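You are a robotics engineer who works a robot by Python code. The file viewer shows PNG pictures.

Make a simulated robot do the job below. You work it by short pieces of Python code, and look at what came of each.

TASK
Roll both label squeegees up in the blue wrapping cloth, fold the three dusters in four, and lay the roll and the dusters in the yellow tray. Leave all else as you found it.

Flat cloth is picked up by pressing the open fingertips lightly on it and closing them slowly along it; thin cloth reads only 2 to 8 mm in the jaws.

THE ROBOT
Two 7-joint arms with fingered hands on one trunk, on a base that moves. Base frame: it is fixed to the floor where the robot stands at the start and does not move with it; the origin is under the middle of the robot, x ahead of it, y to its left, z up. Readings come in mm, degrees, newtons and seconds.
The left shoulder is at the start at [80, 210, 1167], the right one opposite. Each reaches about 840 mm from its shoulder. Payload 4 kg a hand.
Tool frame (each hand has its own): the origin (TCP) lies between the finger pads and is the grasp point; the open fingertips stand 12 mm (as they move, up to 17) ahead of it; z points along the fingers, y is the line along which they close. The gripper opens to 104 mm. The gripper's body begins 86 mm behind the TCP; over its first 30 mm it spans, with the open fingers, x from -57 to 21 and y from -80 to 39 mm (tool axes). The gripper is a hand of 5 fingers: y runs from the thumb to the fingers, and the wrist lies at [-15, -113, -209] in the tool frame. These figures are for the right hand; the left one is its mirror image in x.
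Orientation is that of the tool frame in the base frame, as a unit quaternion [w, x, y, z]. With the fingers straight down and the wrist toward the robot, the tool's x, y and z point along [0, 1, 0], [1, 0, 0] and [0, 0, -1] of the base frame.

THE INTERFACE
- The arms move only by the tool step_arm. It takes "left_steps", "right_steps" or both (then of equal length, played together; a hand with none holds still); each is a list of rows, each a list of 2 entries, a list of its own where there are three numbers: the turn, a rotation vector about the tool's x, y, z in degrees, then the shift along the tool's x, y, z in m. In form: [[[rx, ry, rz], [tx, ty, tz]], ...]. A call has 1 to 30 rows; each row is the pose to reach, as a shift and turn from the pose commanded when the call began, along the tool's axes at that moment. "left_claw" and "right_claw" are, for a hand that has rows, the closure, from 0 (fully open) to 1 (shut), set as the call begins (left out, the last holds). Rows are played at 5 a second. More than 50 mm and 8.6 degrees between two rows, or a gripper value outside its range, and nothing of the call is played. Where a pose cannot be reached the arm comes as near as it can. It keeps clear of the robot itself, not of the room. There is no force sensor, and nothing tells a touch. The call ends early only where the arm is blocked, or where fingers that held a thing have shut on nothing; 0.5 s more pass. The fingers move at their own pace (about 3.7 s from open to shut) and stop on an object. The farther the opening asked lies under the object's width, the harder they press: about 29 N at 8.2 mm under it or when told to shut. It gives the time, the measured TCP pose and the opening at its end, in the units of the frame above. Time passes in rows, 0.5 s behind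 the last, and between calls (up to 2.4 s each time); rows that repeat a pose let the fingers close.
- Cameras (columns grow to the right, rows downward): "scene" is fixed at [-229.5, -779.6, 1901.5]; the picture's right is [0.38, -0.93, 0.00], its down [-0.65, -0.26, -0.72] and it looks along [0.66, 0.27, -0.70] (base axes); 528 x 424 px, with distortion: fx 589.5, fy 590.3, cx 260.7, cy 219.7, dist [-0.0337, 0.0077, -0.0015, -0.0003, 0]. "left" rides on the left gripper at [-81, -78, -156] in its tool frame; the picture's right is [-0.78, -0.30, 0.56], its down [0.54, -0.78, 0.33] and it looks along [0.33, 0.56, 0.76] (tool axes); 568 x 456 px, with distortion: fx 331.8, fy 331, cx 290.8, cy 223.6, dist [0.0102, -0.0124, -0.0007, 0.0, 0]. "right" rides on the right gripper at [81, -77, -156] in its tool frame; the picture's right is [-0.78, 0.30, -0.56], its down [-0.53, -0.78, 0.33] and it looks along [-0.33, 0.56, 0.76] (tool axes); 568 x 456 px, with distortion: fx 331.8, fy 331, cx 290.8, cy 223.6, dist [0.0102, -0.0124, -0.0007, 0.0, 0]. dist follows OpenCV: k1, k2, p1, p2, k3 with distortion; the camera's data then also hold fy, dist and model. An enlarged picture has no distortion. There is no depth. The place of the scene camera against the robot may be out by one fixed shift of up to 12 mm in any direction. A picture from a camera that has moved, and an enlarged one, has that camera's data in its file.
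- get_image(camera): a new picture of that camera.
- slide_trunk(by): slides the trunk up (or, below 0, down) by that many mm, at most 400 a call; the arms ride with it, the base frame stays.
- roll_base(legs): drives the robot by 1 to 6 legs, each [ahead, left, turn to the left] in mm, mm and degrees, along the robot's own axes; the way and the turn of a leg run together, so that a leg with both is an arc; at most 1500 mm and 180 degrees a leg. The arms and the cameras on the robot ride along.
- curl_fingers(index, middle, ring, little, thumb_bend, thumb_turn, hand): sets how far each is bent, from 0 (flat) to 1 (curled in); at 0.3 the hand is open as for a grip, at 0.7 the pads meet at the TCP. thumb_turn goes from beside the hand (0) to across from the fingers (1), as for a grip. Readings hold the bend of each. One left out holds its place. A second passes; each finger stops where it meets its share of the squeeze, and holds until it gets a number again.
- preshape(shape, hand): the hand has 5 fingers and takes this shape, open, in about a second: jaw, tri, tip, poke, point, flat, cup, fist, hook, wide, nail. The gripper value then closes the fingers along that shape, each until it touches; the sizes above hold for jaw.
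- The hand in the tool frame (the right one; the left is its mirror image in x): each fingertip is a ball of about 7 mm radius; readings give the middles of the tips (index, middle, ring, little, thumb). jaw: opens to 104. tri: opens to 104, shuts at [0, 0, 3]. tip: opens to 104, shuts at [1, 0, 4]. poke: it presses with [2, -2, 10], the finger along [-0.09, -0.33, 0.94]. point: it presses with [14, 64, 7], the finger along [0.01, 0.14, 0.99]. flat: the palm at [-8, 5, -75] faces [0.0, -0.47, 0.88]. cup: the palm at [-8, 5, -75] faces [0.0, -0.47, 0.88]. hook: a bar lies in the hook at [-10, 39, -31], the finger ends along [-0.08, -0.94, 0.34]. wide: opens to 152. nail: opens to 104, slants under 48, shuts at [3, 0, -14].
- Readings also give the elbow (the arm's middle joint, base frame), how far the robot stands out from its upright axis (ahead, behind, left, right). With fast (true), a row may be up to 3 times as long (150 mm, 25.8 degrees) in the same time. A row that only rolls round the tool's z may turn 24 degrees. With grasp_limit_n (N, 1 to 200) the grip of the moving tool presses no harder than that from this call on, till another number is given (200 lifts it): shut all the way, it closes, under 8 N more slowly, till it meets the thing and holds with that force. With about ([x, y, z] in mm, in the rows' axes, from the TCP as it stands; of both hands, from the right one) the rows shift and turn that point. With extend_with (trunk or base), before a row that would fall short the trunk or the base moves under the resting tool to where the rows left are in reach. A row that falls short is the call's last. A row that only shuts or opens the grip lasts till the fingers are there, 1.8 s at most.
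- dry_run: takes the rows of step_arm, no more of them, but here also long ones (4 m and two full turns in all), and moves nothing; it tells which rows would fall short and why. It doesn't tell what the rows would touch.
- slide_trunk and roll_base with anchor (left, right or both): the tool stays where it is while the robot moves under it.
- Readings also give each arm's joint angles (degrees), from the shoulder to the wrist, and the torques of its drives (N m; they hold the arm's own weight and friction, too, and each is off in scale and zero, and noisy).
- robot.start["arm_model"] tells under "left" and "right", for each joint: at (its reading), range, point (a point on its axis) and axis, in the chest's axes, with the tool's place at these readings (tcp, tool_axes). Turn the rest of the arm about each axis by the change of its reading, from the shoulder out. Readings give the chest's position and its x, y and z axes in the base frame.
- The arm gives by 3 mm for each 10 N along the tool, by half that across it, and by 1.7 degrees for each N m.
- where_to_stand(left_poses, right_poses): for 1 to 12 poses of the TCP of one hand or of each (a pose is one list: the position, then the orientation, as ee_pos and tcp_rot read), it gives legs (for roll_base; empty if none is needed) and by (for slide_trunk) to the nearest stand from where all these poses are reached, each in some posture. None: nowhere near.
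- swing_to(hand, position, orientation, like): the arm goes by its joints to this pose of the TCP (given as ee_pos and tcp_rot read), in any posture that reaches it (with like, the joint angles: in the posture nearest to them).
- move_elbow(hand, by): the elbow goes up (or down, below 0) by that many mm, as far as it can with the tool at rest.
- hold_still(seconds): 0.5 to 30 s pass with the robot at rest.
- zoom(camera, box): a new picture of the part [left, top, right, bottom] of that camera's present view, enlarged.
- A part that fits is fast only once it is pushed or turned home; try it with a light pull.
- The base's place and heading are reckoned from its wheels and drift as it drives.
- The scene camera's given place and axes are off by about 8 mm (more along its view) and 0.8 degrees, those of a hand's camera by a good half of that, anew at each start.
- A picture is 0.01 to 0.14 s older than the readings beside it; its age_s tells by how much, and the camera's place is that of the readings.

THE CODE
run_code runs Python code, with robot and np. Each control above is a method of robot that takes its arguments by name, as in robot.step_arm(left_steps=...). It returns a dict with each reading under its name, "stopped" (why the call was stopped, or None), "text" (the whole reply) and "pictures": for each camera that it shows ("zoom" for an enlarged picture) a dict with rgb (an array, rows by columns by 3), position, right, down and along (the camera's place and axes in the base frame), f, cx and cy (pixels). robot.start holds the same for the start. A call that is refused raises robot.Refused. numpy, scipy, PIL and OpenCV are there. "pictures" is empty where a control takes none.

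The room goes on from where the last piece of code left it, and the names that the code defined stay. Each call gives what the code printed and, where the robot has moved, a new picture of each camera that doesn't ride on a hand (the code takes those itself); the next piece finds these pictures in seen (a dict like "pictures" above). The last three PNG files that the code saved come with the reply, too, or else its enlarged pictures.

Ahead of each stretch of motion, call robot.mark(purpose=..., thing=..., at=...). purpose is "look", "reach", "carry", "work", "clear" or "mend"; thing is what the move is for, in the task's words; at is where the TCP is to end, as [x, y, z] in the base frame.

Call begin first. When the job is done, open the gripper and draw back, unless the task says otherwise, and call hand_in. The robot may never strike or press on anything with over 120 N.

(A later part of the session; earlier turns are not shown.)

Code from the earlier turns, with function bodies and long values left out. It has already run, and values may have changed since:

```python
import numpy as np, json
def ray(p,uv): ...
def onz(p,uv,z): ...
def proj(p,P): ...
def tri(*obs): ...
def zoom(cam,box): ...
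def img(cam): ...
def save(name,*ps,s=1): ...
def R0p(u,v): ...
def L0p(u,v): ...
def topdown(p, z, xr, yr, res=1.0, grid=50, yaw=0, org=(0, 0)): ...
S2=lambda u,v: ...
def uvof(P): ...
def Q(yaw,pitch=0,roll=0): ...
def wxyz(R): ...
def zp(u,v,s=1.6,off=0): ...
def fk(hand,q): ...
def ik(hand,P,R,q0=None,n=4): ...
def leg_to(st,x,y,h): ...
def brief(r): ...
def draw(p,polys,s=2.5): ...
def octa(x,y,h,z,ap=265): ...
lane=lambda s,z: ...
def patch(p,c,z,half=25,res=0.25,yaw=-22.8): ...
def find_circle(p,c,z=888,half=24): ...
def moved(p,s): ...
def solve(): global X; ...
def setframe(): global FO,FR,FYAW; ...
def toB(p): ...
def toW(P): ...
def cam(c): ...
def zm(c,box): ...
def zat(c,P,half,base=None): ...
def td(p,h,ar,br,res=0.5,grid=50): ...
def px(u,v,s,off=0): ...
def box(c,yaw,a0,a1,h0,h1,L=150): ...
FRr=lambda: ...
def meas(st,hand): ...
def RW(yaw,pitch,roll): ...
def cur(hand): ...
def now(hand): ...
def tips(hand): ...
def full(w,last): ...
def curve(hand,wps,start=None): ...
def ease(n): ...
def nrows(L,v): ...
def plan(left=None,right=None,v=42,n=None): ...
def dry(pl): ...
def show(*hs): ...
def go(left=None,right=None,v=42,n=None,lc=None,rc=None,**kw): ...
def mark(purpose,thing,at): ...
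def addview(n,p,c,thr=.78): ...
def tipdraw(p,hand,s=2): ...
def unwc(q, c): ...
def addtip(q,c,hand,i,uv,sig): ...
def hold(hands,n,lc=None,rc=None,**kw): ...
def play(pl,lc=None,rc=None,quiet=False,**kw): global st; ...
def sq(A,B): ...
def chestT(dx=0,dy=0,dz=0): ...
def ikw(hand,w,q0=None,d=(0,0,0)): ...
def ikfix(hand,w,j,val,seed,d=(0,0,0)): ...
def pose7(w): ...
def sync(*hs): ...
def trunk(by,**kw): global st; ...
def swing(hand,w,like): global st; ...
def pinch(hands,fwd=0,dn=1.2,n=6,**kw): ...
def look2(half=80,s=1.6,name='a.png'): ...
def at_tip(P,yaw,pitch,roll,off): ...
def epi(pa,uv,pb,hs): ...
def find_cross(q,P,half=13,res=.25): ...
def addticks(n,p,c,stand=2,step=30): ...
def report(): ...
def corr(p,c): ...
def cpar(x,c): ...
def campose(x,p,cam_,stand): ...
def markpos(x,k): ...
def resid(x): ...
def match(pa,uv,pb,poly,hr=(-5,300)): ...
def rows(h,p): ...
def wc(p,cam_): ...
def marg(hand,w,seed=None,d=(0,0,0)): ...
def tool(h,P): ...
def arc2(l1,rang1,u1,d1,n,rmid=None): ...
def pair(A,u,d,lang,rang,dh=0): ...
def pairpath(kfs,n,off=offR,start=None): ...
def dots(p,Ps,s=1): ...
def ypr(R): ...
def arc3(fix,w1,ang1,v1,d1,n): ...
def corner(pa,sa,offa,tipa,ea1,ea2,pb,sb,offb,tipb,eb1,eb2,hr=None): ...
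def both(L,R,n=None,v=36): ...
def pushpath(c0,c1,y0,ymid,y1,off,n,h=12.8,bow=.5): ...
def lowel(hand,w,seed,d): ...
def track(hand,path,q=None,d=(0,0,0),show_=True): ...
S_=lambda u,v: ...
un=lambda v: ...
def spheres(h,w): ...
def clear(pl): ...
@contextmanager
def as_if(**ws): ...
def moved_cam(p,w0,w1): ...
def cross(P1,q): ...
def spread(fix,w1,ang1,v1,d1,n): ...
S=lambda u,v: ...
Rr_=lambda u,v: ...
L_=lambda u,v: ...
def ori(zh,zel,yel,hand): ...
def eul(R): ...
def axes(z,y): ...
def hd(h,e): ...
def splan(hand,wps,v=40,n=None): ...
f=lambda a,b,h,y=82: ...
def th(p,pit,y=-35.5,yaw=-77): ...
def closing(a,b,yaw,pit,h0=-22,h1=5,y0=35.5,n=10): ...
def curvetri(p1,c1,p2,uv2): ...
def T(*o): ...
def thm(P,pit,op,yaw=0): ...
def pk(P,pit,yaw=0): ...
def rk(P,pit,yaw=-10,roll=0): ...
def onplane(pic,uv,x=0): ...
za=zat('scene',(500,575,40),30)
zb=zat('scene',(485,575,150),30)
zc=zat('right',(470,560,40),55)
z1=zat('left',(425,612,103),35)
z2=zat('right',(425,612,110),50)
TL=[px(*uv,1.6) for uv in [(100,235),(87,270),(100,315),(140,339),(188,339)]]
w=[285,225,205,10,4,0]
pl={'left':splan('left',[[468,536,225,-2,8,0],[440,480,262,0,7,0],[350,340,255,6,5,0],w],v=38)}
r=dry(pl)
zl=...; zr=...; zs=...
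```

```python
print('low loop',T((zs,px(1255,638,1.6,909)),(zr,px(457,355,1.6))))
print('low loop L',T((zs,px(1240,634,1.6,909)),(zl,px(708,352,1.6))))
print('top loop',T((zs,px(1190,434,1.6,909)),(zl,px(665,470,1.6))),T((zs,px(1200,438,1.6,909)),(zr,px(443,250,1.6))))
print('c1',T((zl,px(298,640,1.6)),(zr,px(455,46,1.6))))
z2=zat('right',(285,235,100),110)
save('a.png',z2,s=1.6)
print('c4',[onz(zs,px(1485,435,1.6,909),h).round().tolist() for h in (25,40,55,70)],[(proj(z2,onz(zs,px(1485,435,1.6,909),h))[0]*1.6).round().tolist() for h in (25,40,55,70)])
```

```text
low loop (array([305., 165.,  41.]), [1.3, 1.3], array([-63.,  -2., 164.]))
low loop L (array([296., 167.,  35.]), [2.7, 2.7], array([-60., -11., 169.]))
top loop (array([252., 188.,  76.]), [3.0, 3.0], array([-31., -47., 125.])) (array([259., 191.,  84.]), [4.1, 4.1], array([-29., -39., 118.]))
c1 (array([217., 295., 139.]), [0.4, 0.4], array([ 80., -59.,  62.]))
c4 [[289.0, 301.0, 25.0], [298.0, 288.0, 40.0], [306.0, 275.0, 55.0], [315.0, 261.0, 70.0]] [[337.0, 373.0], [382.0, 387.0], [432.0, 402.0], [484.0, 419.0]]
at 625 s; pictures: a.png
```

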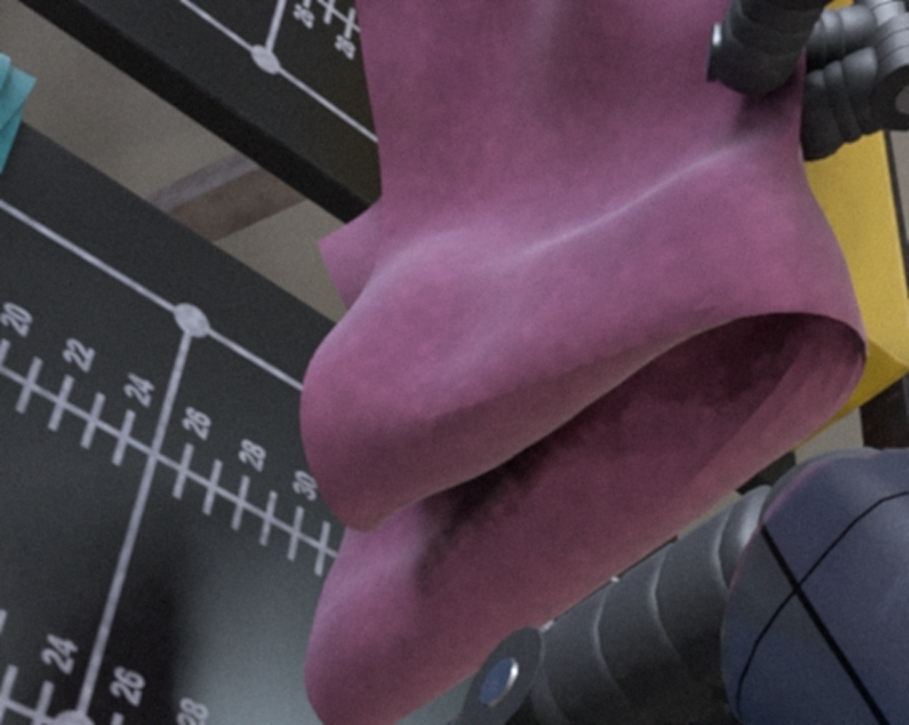

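```python
yw=10;dv=np.array([np.cos(np.radians(yw)),np.sin(np.radians(yw))])
def LP(s_,h,p): return [285+s_*dv[0],222+s_*dv[1],h,yw,p,0]
wps=[LP(-38,184,4),LP(-24,160,2),LP(4,139,0),LP(26,120,-3)]
pl=plan(left=wps,n=13)
r=dry(pl);print('short' in r['text'],clear(pl).min())
if 'short' not in r['text']:
    play(pl)
    zl=zat('left',(290,230,60),130);zs=zat('scene',(290,230,60),110);zr=zat('right',(290,230,60),120)
    save('a.png',zl,zs,s=1.6);save('b.png',zr,s=1.6)
```

```text
every row is in reach
left fingertips at the last pose, as now bent (base frame): [[721.0, -582.0, 998.0], [739.0, -585.0, 997.0], [755.0, -585.0, 1002.0], [769.0, -590.0, 1014.0], [731.0, -568.0, 1000.0]]
False 45.0
t=627.5 left now [309.9 227.1 119.5   9.8  -2.7   0.1] err [-0.7  0.6 -0.5] open 0.0
at 629 s; pictures: scene, a.png, b.png
```

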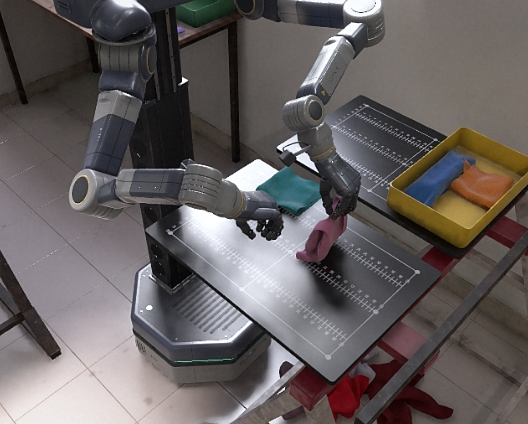

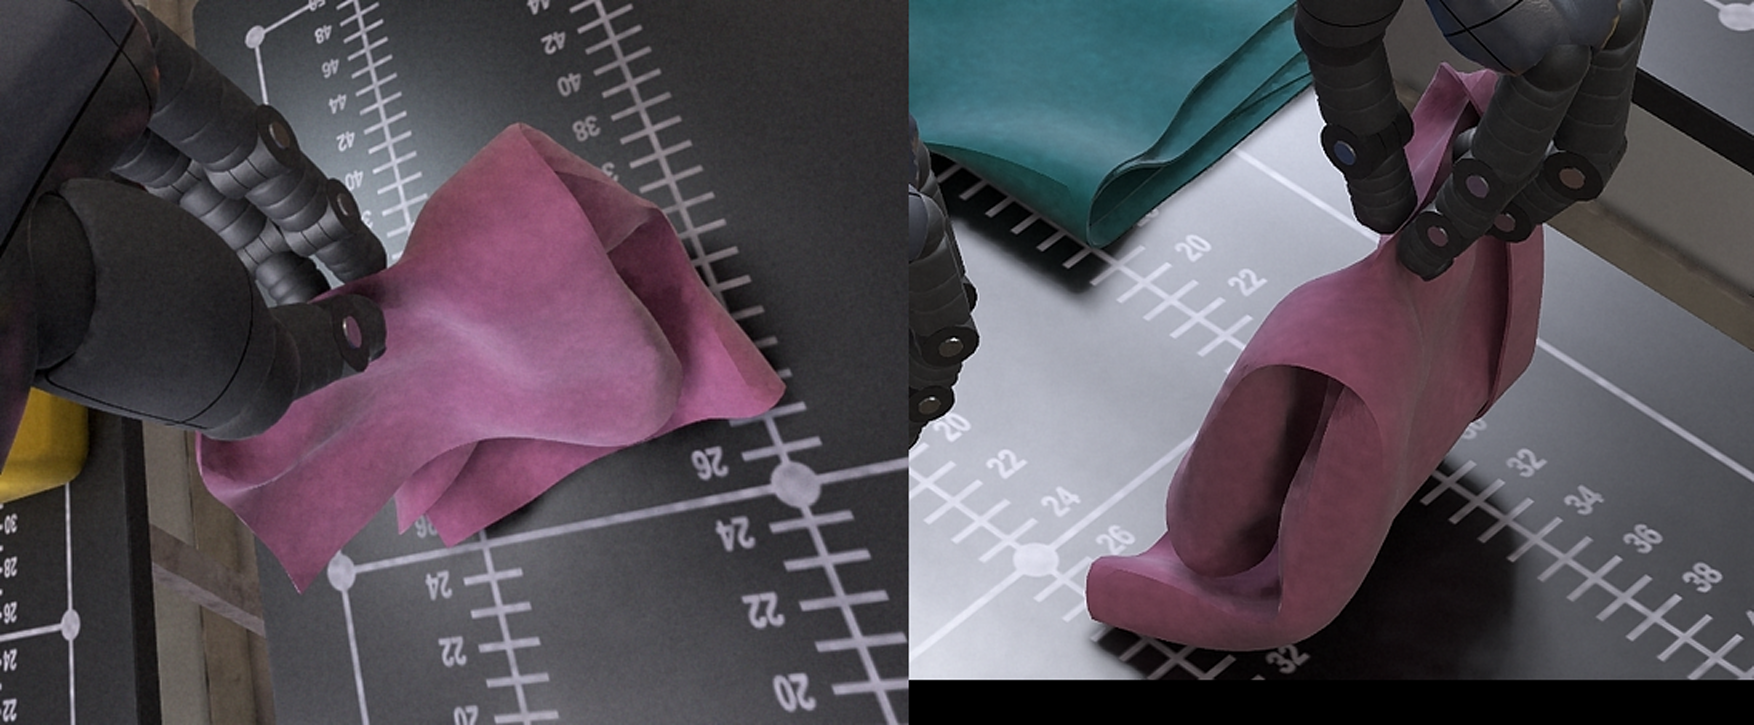

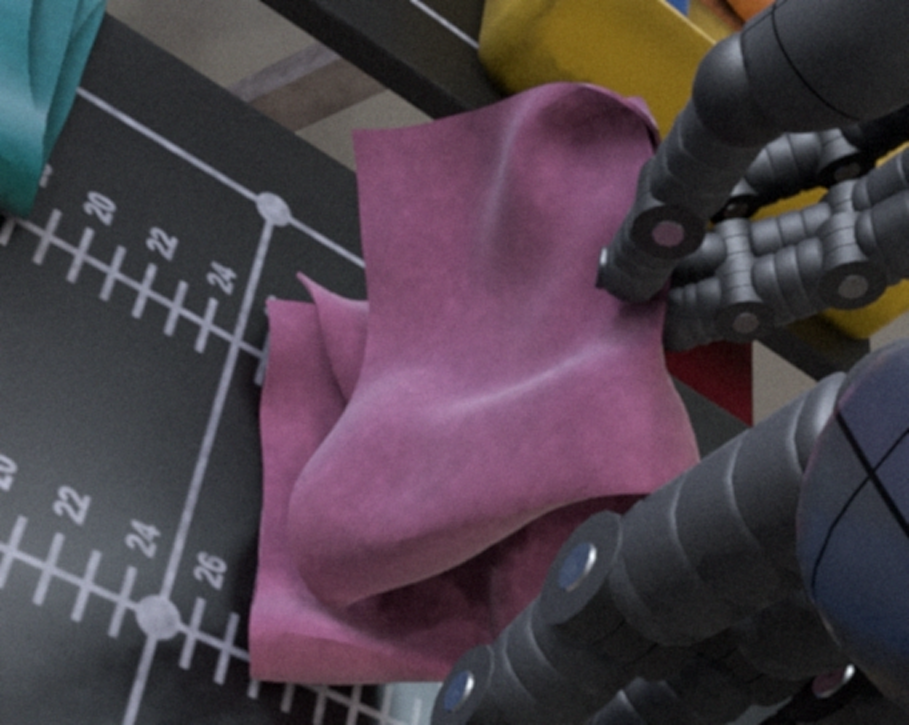

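```python
print('low loop',T((zl,px(783,395,1.6)),(zr,px(250,680,1.6))),T((zl,px(783,395,1.6)),(zs,px(1090,610,1.6,909))))
print('c3',T((zl,px(450,547,1.6)),(zr,px(270,300,1.6))))
print('c2',T((zl,px(401,533,1.6)),(zr,px(298,272,1.6))))
print('c1',T((zl,px(299,592,1.6)),(zr,px(355,131,1.6))))
print('top loop',T((zl,px(660,430,1.6)),(zr,px(305,580,1.6))),T((zl,px(660,430,1.6)),(zs,px(1185,562,1.6,909))))
```

```text
low loop (array([274., 152.,  -0.]), [2.0, 2.0], array([-68., -42., 122.])) (array([273., 154.,   3.]), [1.1, 1.1], array([-66., -43., 119.]))
c3 (array([250., 265.,  13.]), [0.1, 0.1], array([ 48., -47., 109.]))
c2 (array([257., 284.,  11.]), [0.2, 0.2], array([ 65., -37., 110.]))
c1 (array([247., 297.,  56.]), [0.9, 0.9], array([ 79., -47.,  65.]))
top loop (array([276., 185.,   9.]), [6.6, 6.6], array([-36., -35., 112.])) (array([273., 193., -10.]), [1.3, 1.3], array([-27., -36., 131.]))
at 629 s; pictures: none, as the robot has not moved
```

```python
w=[313,212,124,10,-3,-11]
pl=plan(left=[w],n=5)
r=dry(pl);print('short' in r['text'],clear(pl).min(),marg('left',w)[0])
if 'short' not in r['text']:
    play(pl)
    zl=zat('left',(290,220,60),130);zs=zat('scene',(290,220,60),110);zr=zat('right',(290,220,60),120)
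    save('a.png',zl,zs,s=1.6);save('b.png',zr,s=1.6)
```

```text
every row is in reach
left fingertips at the last pose, as now bent (base frame): [[706.0, -578.0, 1003.0], [723.0, -582.0, 999.0], [741.0, -582.0, 1001.0], [756.0, -587.0, 1010.0], [716.0, -565.0, 1004.0]]
False 49.0 35
t=630.2 left now [312.3 212.3 124.    9.9  -3.2 -10.9] err [-0.7  0.3  0. ] open 0.0
at 630 s; pictures: scene, a.png, b.png
```

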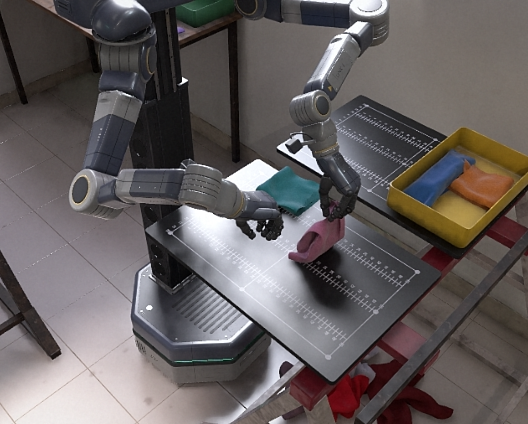

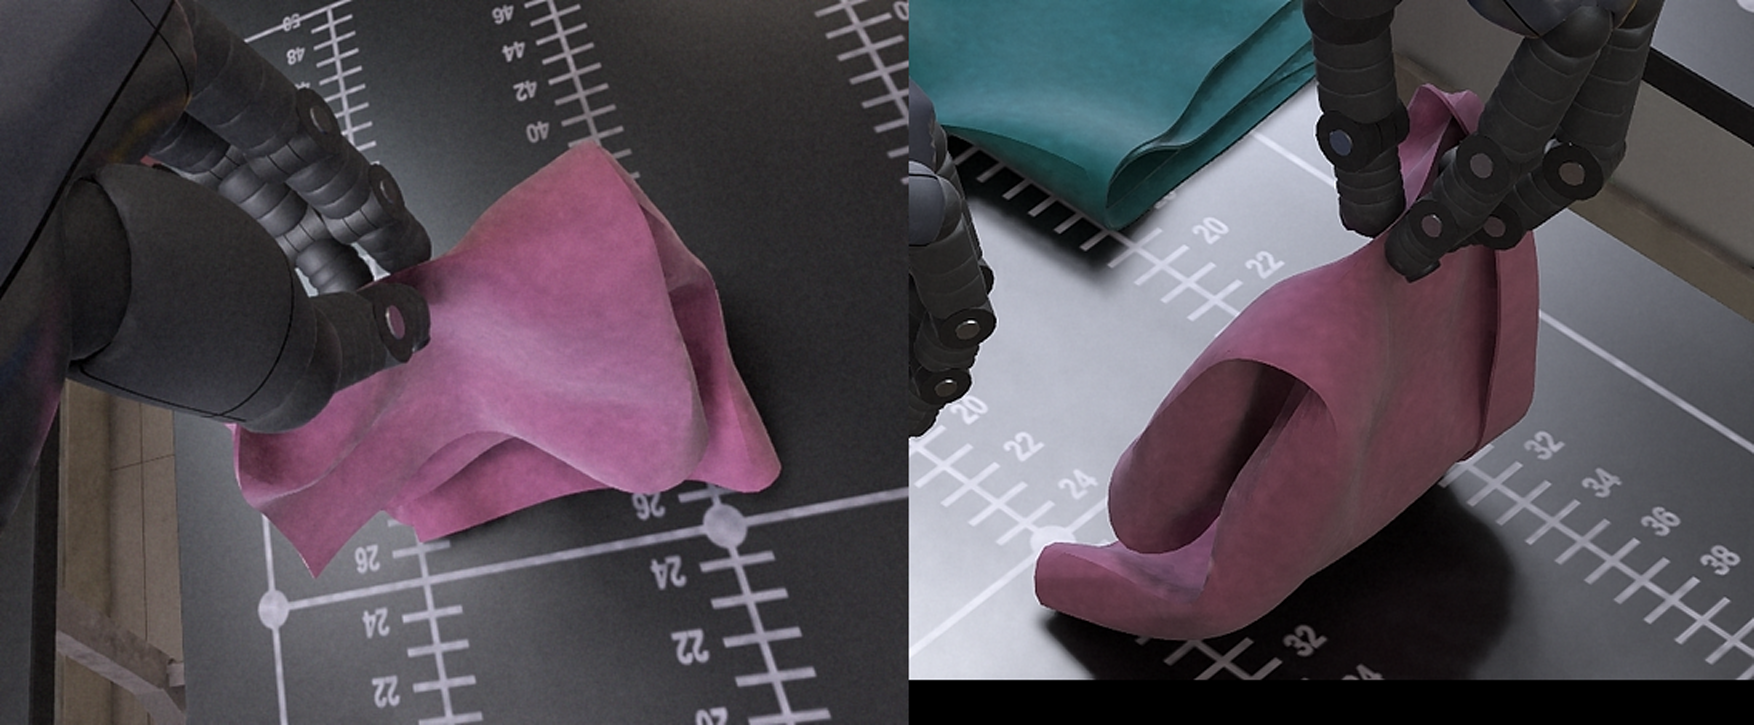

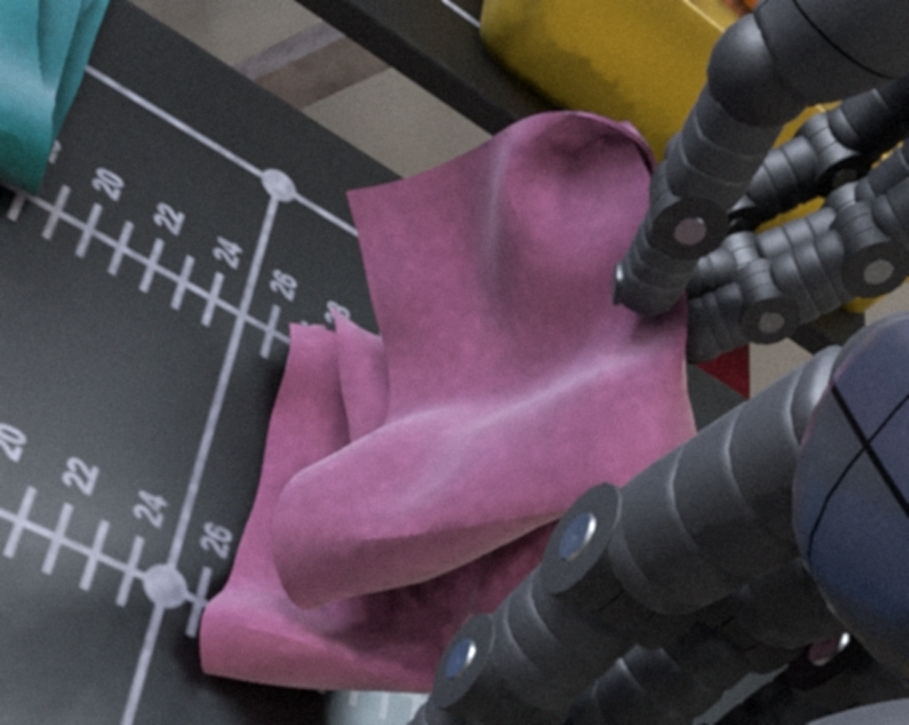

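```python
wps=[[330,212,98,8,-5,-9],[348,213,68,7,-8,-6],[359,214,40,6,-10,-3]]
pl=plan(left=wps,n=11)
r=dry(pl);print('short' in r['text'],clear(pl).min())
if 'short' not in r['text']:
    play(pl)
    zl=zat('left',(320,220,20),130);zs=zat('scene',(320,220,30),110);zr=zat('right',(320,220,30),120)
    save('a.png',zl,zs,s=1.6);save('b.png',zr,cam('left'),s=1.6)
```

```text
every row is in reach
left fingertips at the last pose, as now bent (base frame): [[692.0, -621.0, 918.0], [709.0, -626.0, 916.0], [725.0, -627.0, 921.0], [738.0, -635.0, 932.0], [703.0, -609.0, 921.0]]
False 36.0
t=632.9 left now [359.2 214.6  39.8   5.9  -9.7  -3. ] err [ 0.2  0.6 -0.2] open 0.0
at 633 s; pictures: scene, a.png, b.png
```

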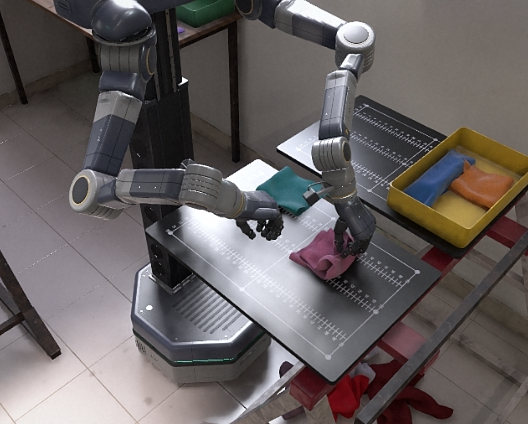

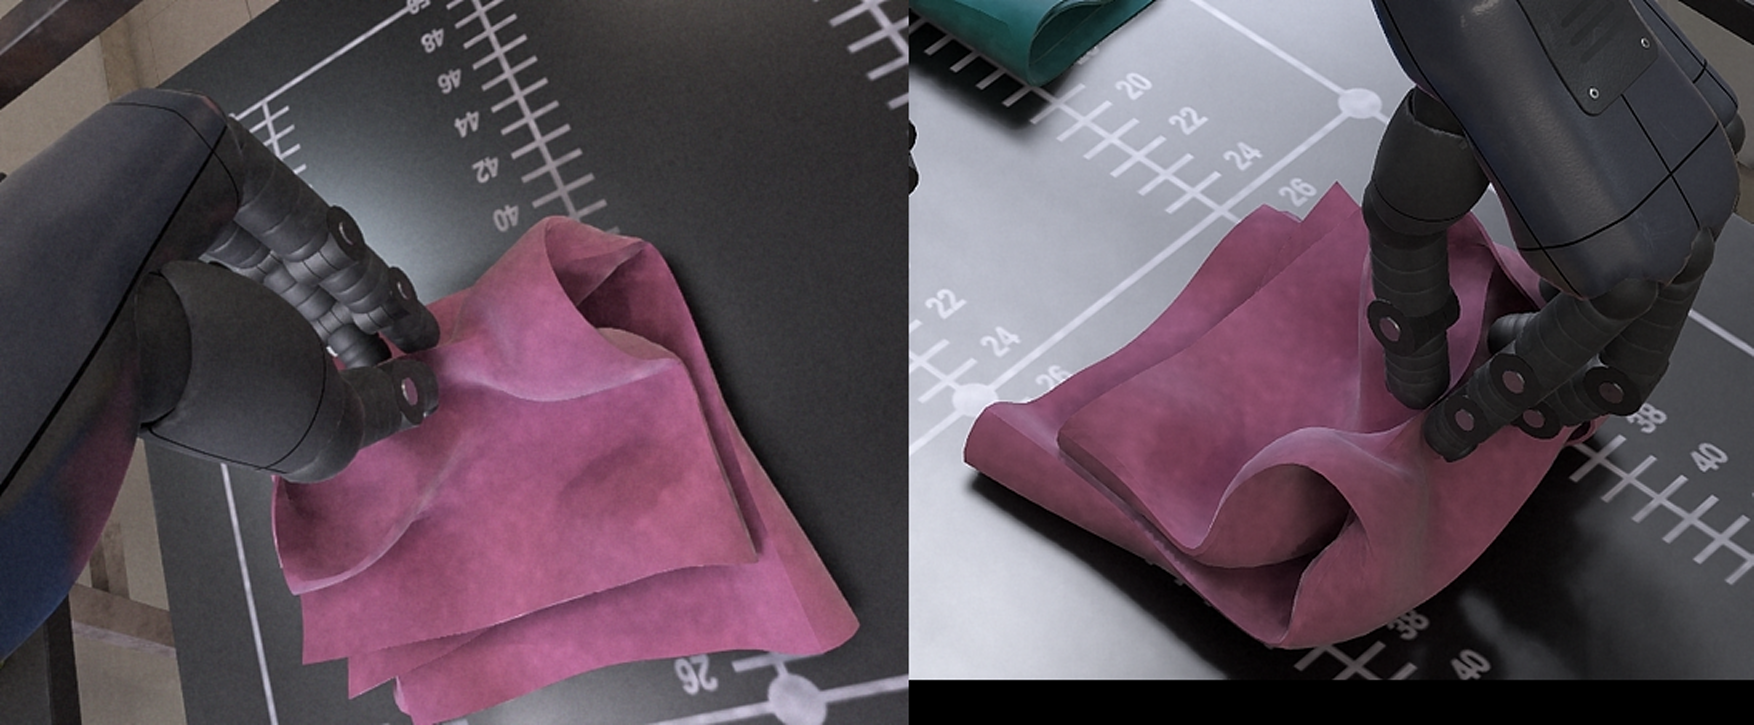

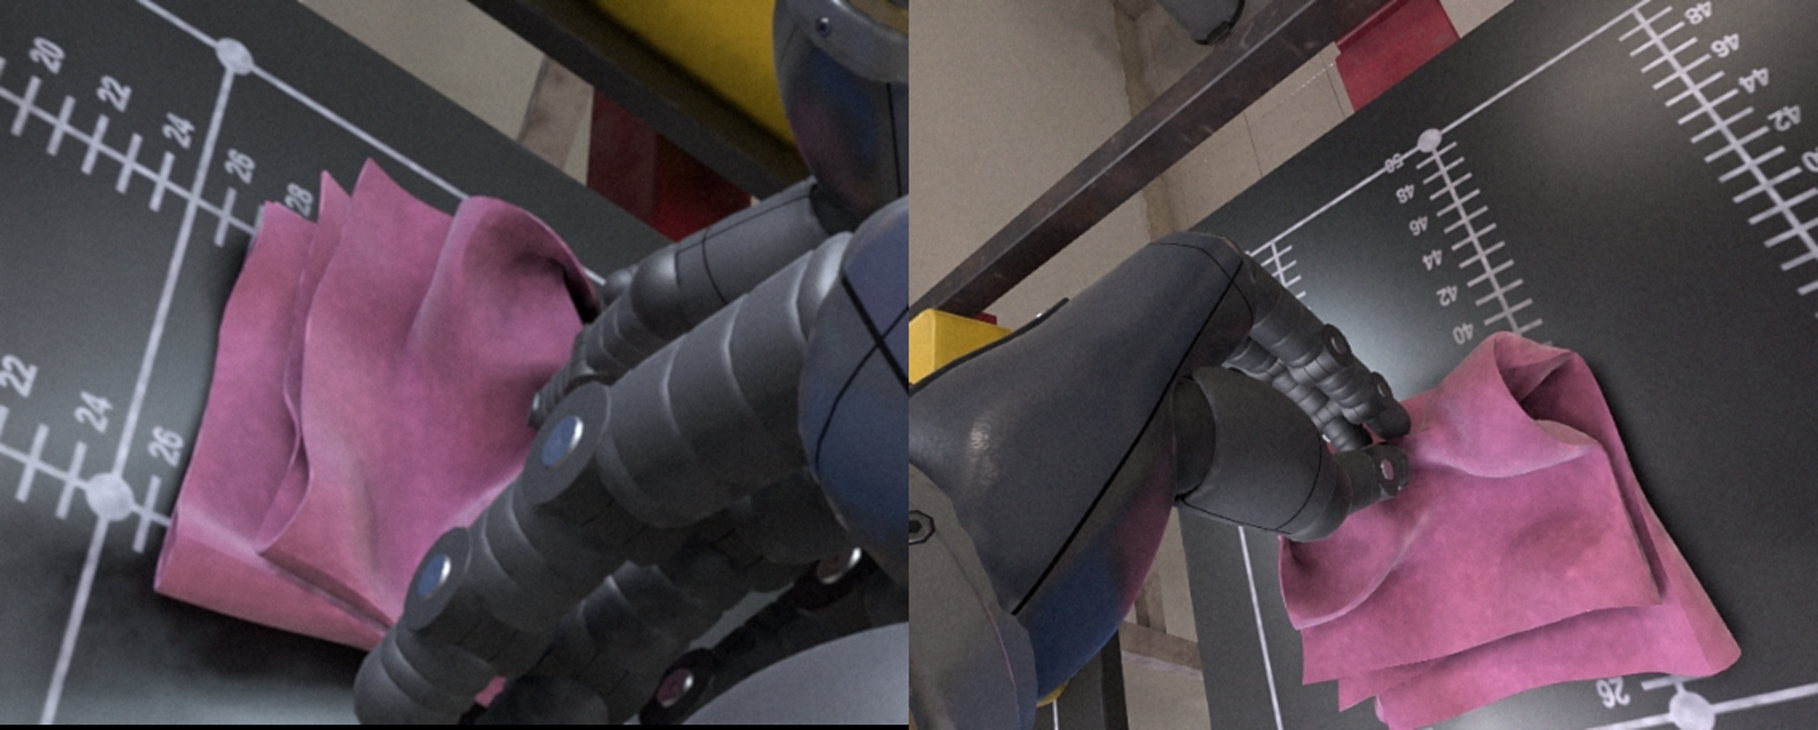

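```python
l=cam('left')
print('c1',T((l,px(1303,683,1.6,909)),(zr,px(370,157,1.6))))
print('c2',T((l,px(1340,706,1.6,909)),(zr,px(324,170,1.6))))
print('c3',T((l,px(1388,729,1.6,909)),(zr,px(266,203,1.6))))
print('top loop',T((l,px(1660,603,1.6,909)),(zr,px(260,552,1.6))))
print('low loop',T((l,px(1738,660,1.6,909)),(zr,px(157,590,1.6))))
print('spine -b low',T((zl,px(648,240,1.6)),(zs,px(1283,645,1.6,909))))
print('spine -b top',T((zl,px(550,222,1.6)),(zs,px(1320,470,1.6,909))))
```

```text
c1 (array([288., 285.,  20.]), [0.0, 0.0], array([ 78., -60.,  26.]))
c2 (array([277., 274.,  17.]), [0.4, 0.4], array([ 69., -72.,  32.]))
c3 (array([265., 260.,   9.]), [0.4, 0.4], array([ 57., -83.,  42.]))
top loop (array([283., 153.,  12.]), [0.6, 0.6], array([-52., -76.,  44.]))
low loop (array([262., 139.,   3.]), [2.1, 2.1], array([-63., -96.,  57.]))
spine -b low (array([368., 143.,  12.]), [1.2, 1.2], array([-71.,   6.,  31.]))
spine -b top (array([365., 157.,  65.]), [1.4, 1.4], array([-59.,  -4., -22.]))
at 633 s; pictures: none, as the robot has not moved
```

```python
wps=[[335,210,82,6,-10,-4],[298,202,122,5,-12,-6]]
pl=plan(left=wps,n=9)
r=dry(pl);print('short' in r['text'],clear(pl).min(),marg('left',wps[-1])[0])
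if 'short' not in r['text']:
    play(pl)
    zl=zat('left',(285,210,50),130);zs=zat('scene',(285,210,50),110);zr=zat('right',(285,210,50),120)
    save('a.png',zl,zs,s=1.6);save('b.png',zr,s=1.6)
```

```text
every row is in reach
left fingertips at the last pose, as now bent (base frame): [[703.0, -559.0, 1000.0], [719.0, -564.0, 997.0], [737.0, -566.0, 1001.0], [750.0, -575.0, 1011.0], [714.0, -548.0, 1003.0]]
False 33.0 37
t=635.2 left now [297.4 202.8 121.4   5.1 -11.9  -5.9] err [-0.6  0.8 -0.6] open 0.0
at 636 s; pictures: scene, a.png, b.png
```

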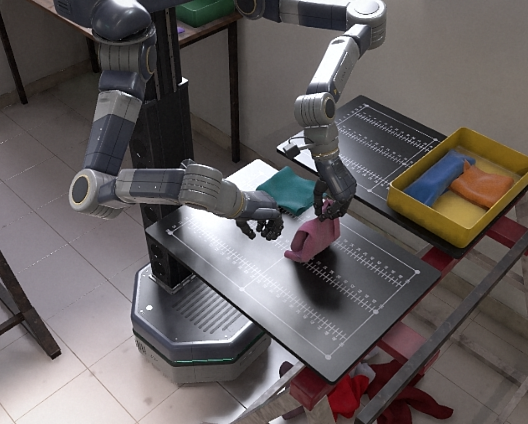

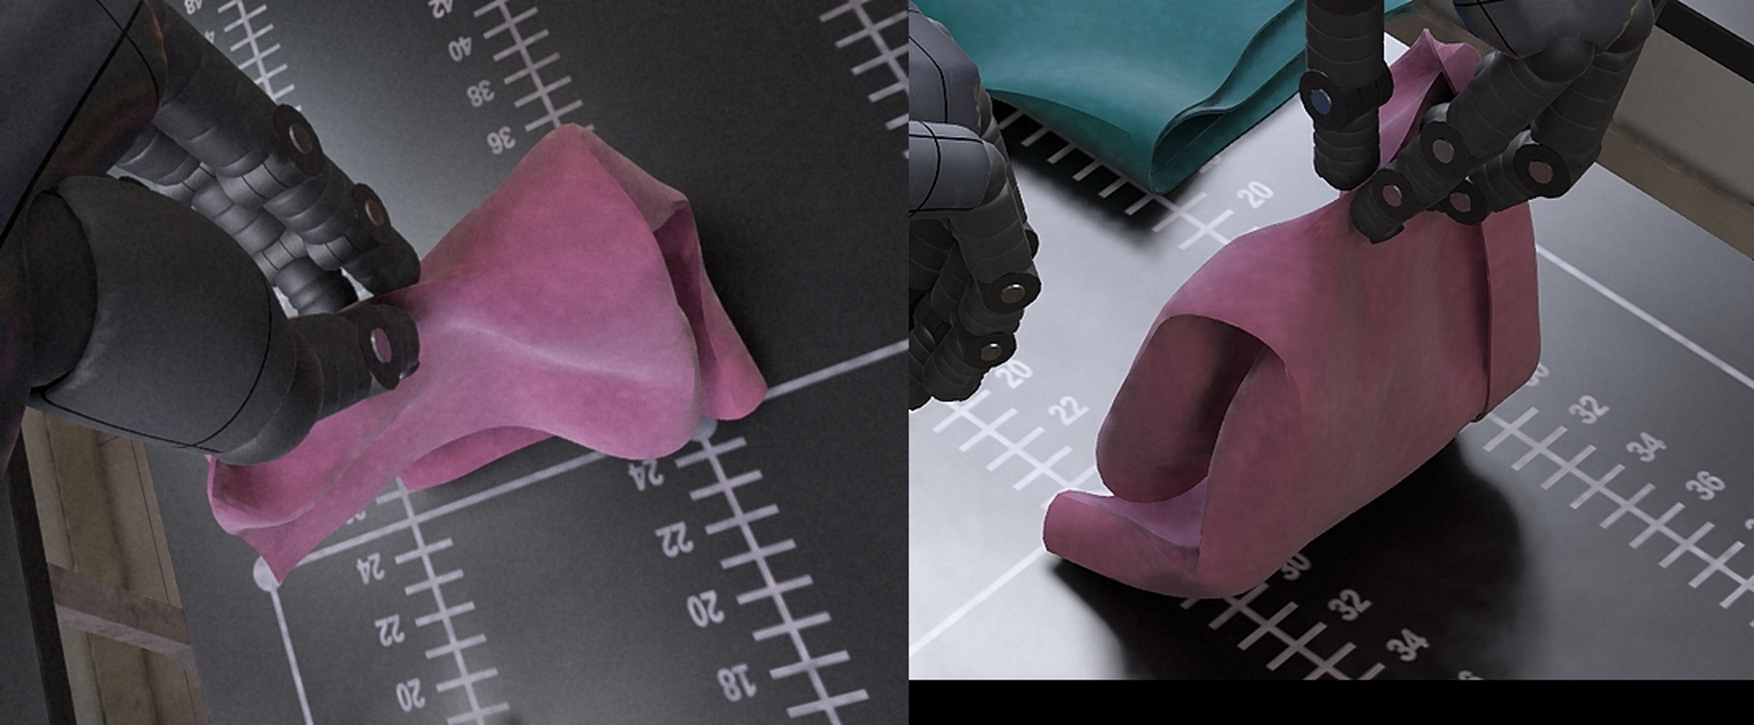

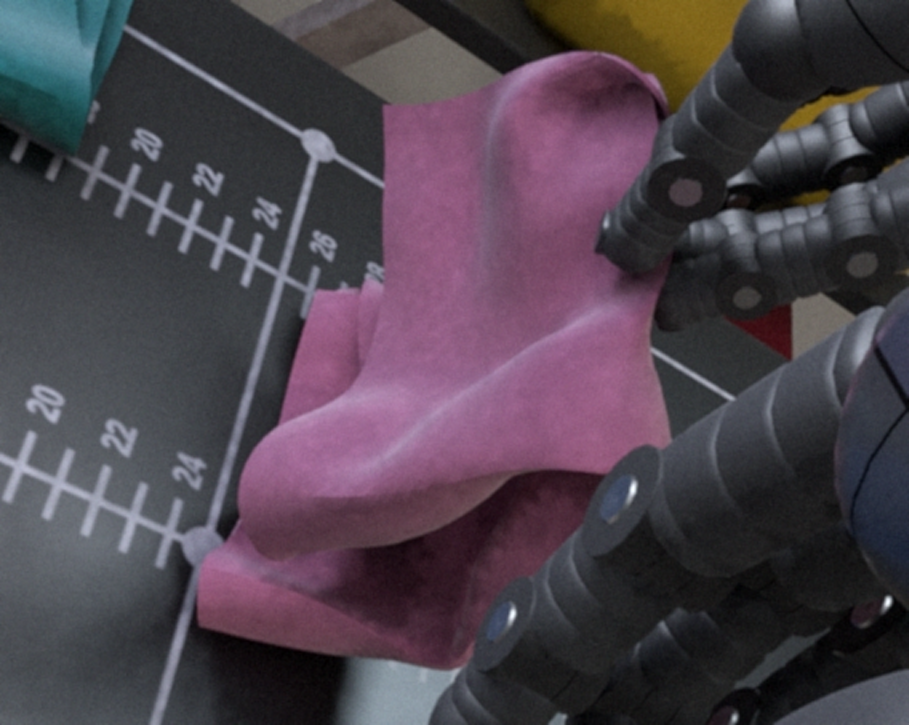

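```python
print('low loop',T((zl,px(765,398,1.6)),(zr,px(198,625,1.6))))
print('top loop',T((zl,px(675,450,1.6)),(zr,px(250,540,1.6))),T((zl,px(675,450,1.6)),(zs,px(1112,490,1.6,909))))
print('c1',T((zl,px(277,587,1.6)),(zr,px(384,105,1.6))))
wps=[[300,200,104,4,-14,-7],[318,199,80,3,-14,-6],[340,199,55,2,-14,-4],[352,200,34,2,-14,-2]]
pl=plan(left=wps,n=13)
r=dry(pl);print('short' in r['text'],clear(pl).min())
if 'short' not in r['text']:
    play(pl)
    zl=zat('left',(305,210,15),130);zs=zat('scene',(310,210,30),110);zr=zat('right',(310,210,30),120)
    save('a.png',zl,zs,s=1.6);save('b.png',zr,cam('left'),s=1.6)
```

```text
low loop (array([249., 137.,   1.]), [2.5, 2.5], array([-49., -27., 134.]))
top loop (array([249., 163.,  12.]), [8.0, 8.0], array([-24., -27., 121.])) (array([243., 171.,  -7.]), [2.1, 2.1], array([-14., -29., 140.]))
c1 (array([246., 283.,  54.]), [1.3, 1.3], array([ 91., -31.,  66.]))
every row is in reach
left fingertips at the last pose, as now bent (base frame): [[682.0, -608.0, 912.0], [697.0, -614.0, 910.0], [714.0, -618.0, 915.0], [726.0, -627.0, 926.0], [693.0, -598.0, 916.0]]
False 22.0
t=639.1 left now [351.9 200.9  33.4   2.2 -14.   -2.1] err [-0.1  0.9 -0.6] open 0.0
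at 639 s; pictures: scene, a.png, b.png
```

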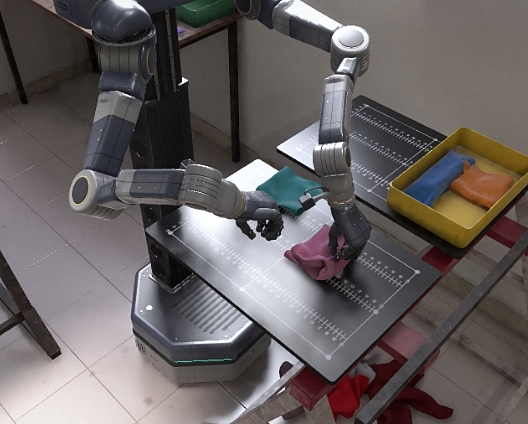

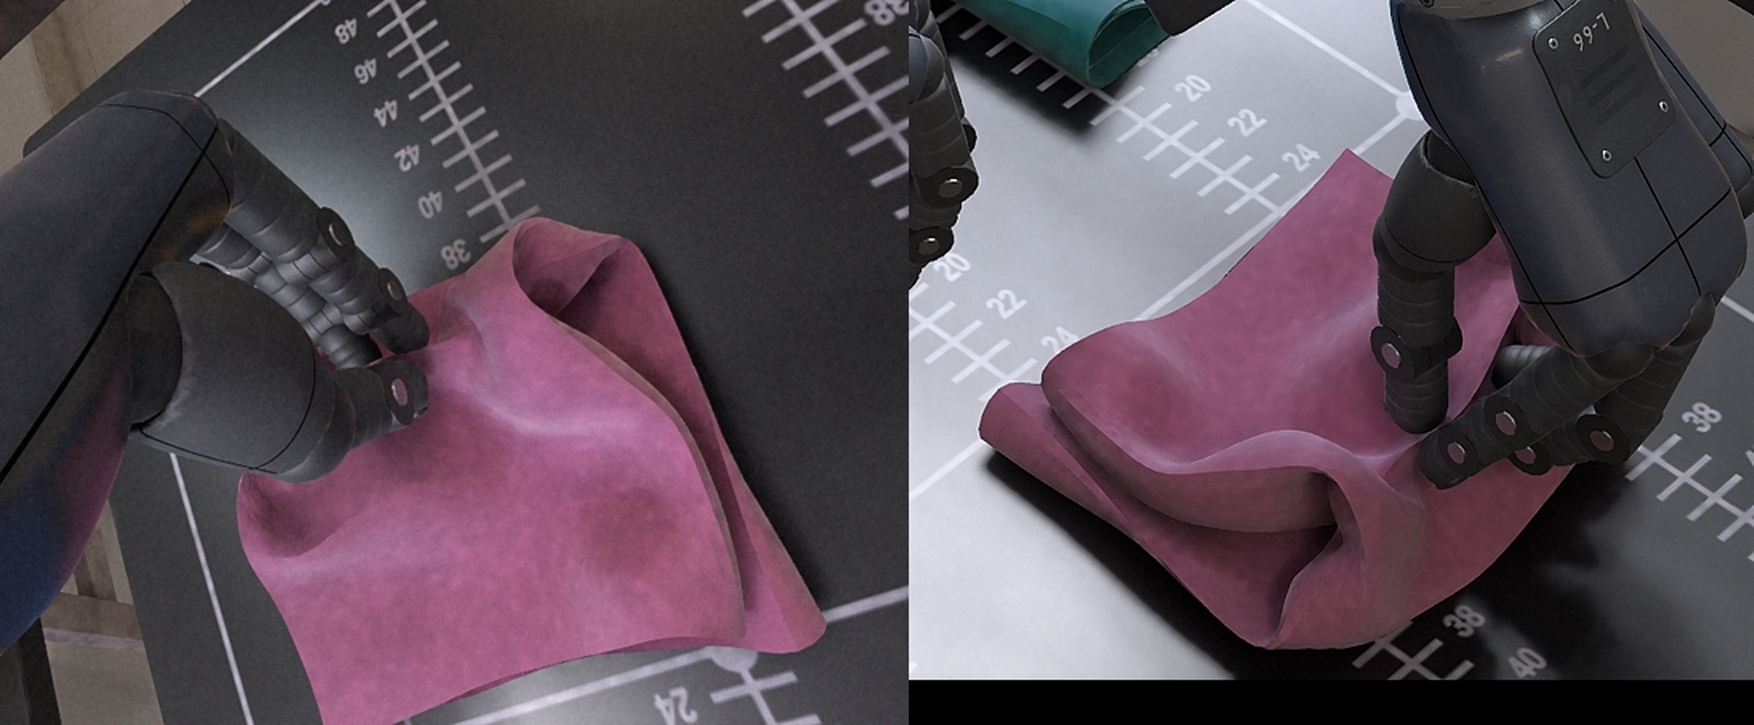

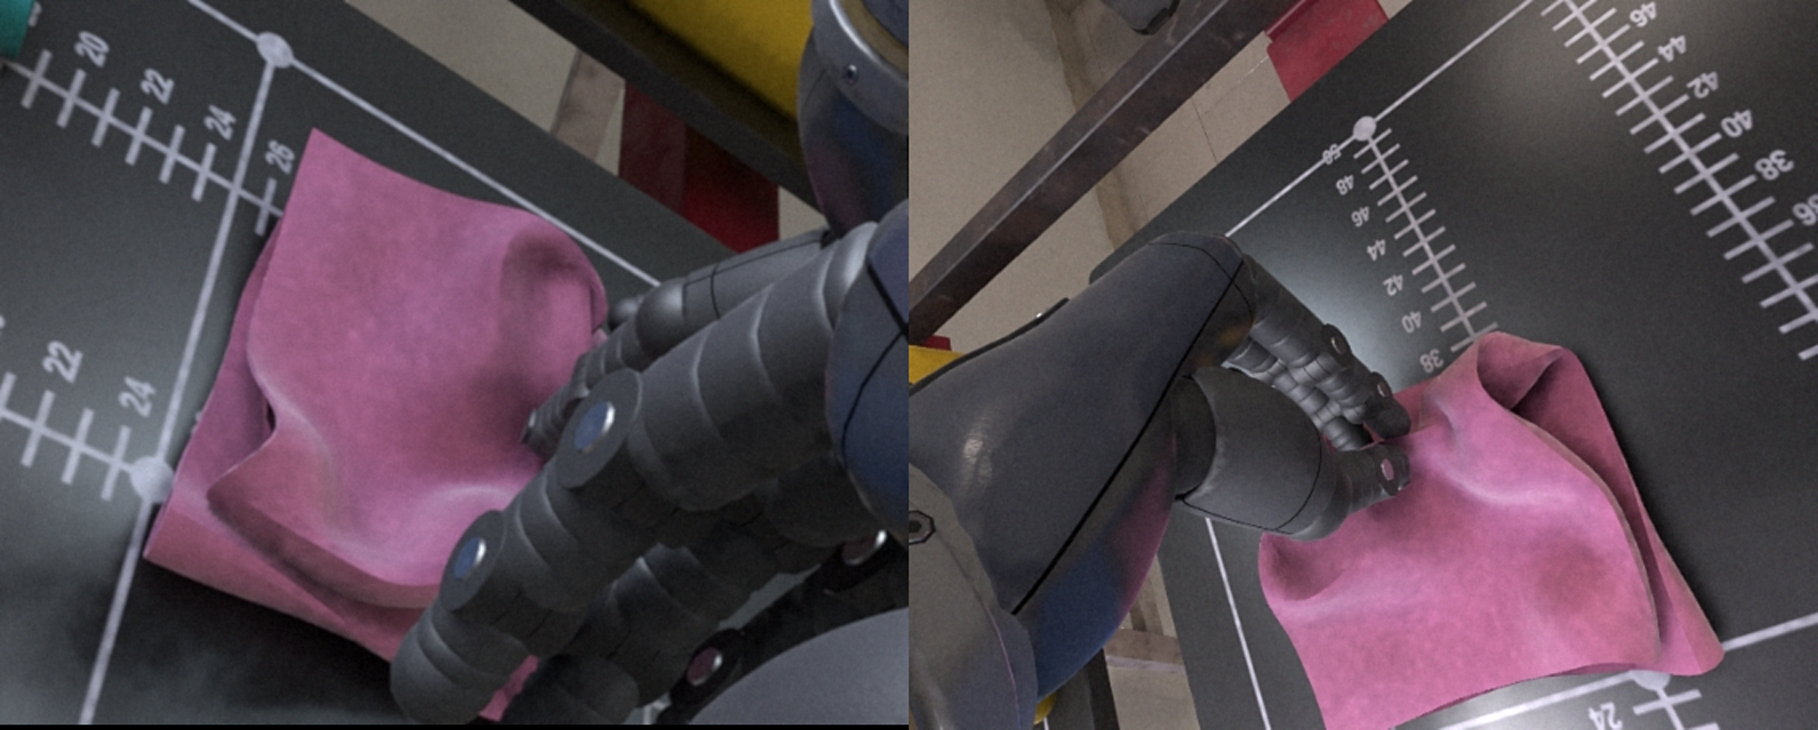

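```python
w0=[360,200,27,2,-10,0]
play(plan(left=[w0],n=3),quiet=True)
w=[335,250,135,-15,8,0]
mark('clear','pink duster',w)
pl=plan(left=[[361,200,31,2,-9,0],[361,203,50,0,-6,0],w],n=10)
pl['left'][:2]=[w0,[360,200,28,2,-10,0]]
print(clear(pl).min())
play(pl,lc=.72)
zl=zat('left',(305,210,10),120);zs=zat('scene',(315,210,10),110);zr=zat('right',(315,210,10),120)
save('a.png',zl,zs,s=1.6);save('b.png',zr,cam('left'),s=1.6)
```

```text
12.0
t=643.2 left now [334.1 250.5 134.9 -14.8   8.2   0. ] err [-0.9  0.5 -0.1] open 27.4
at 643 s; pictures: scene, a.png, b.png
```

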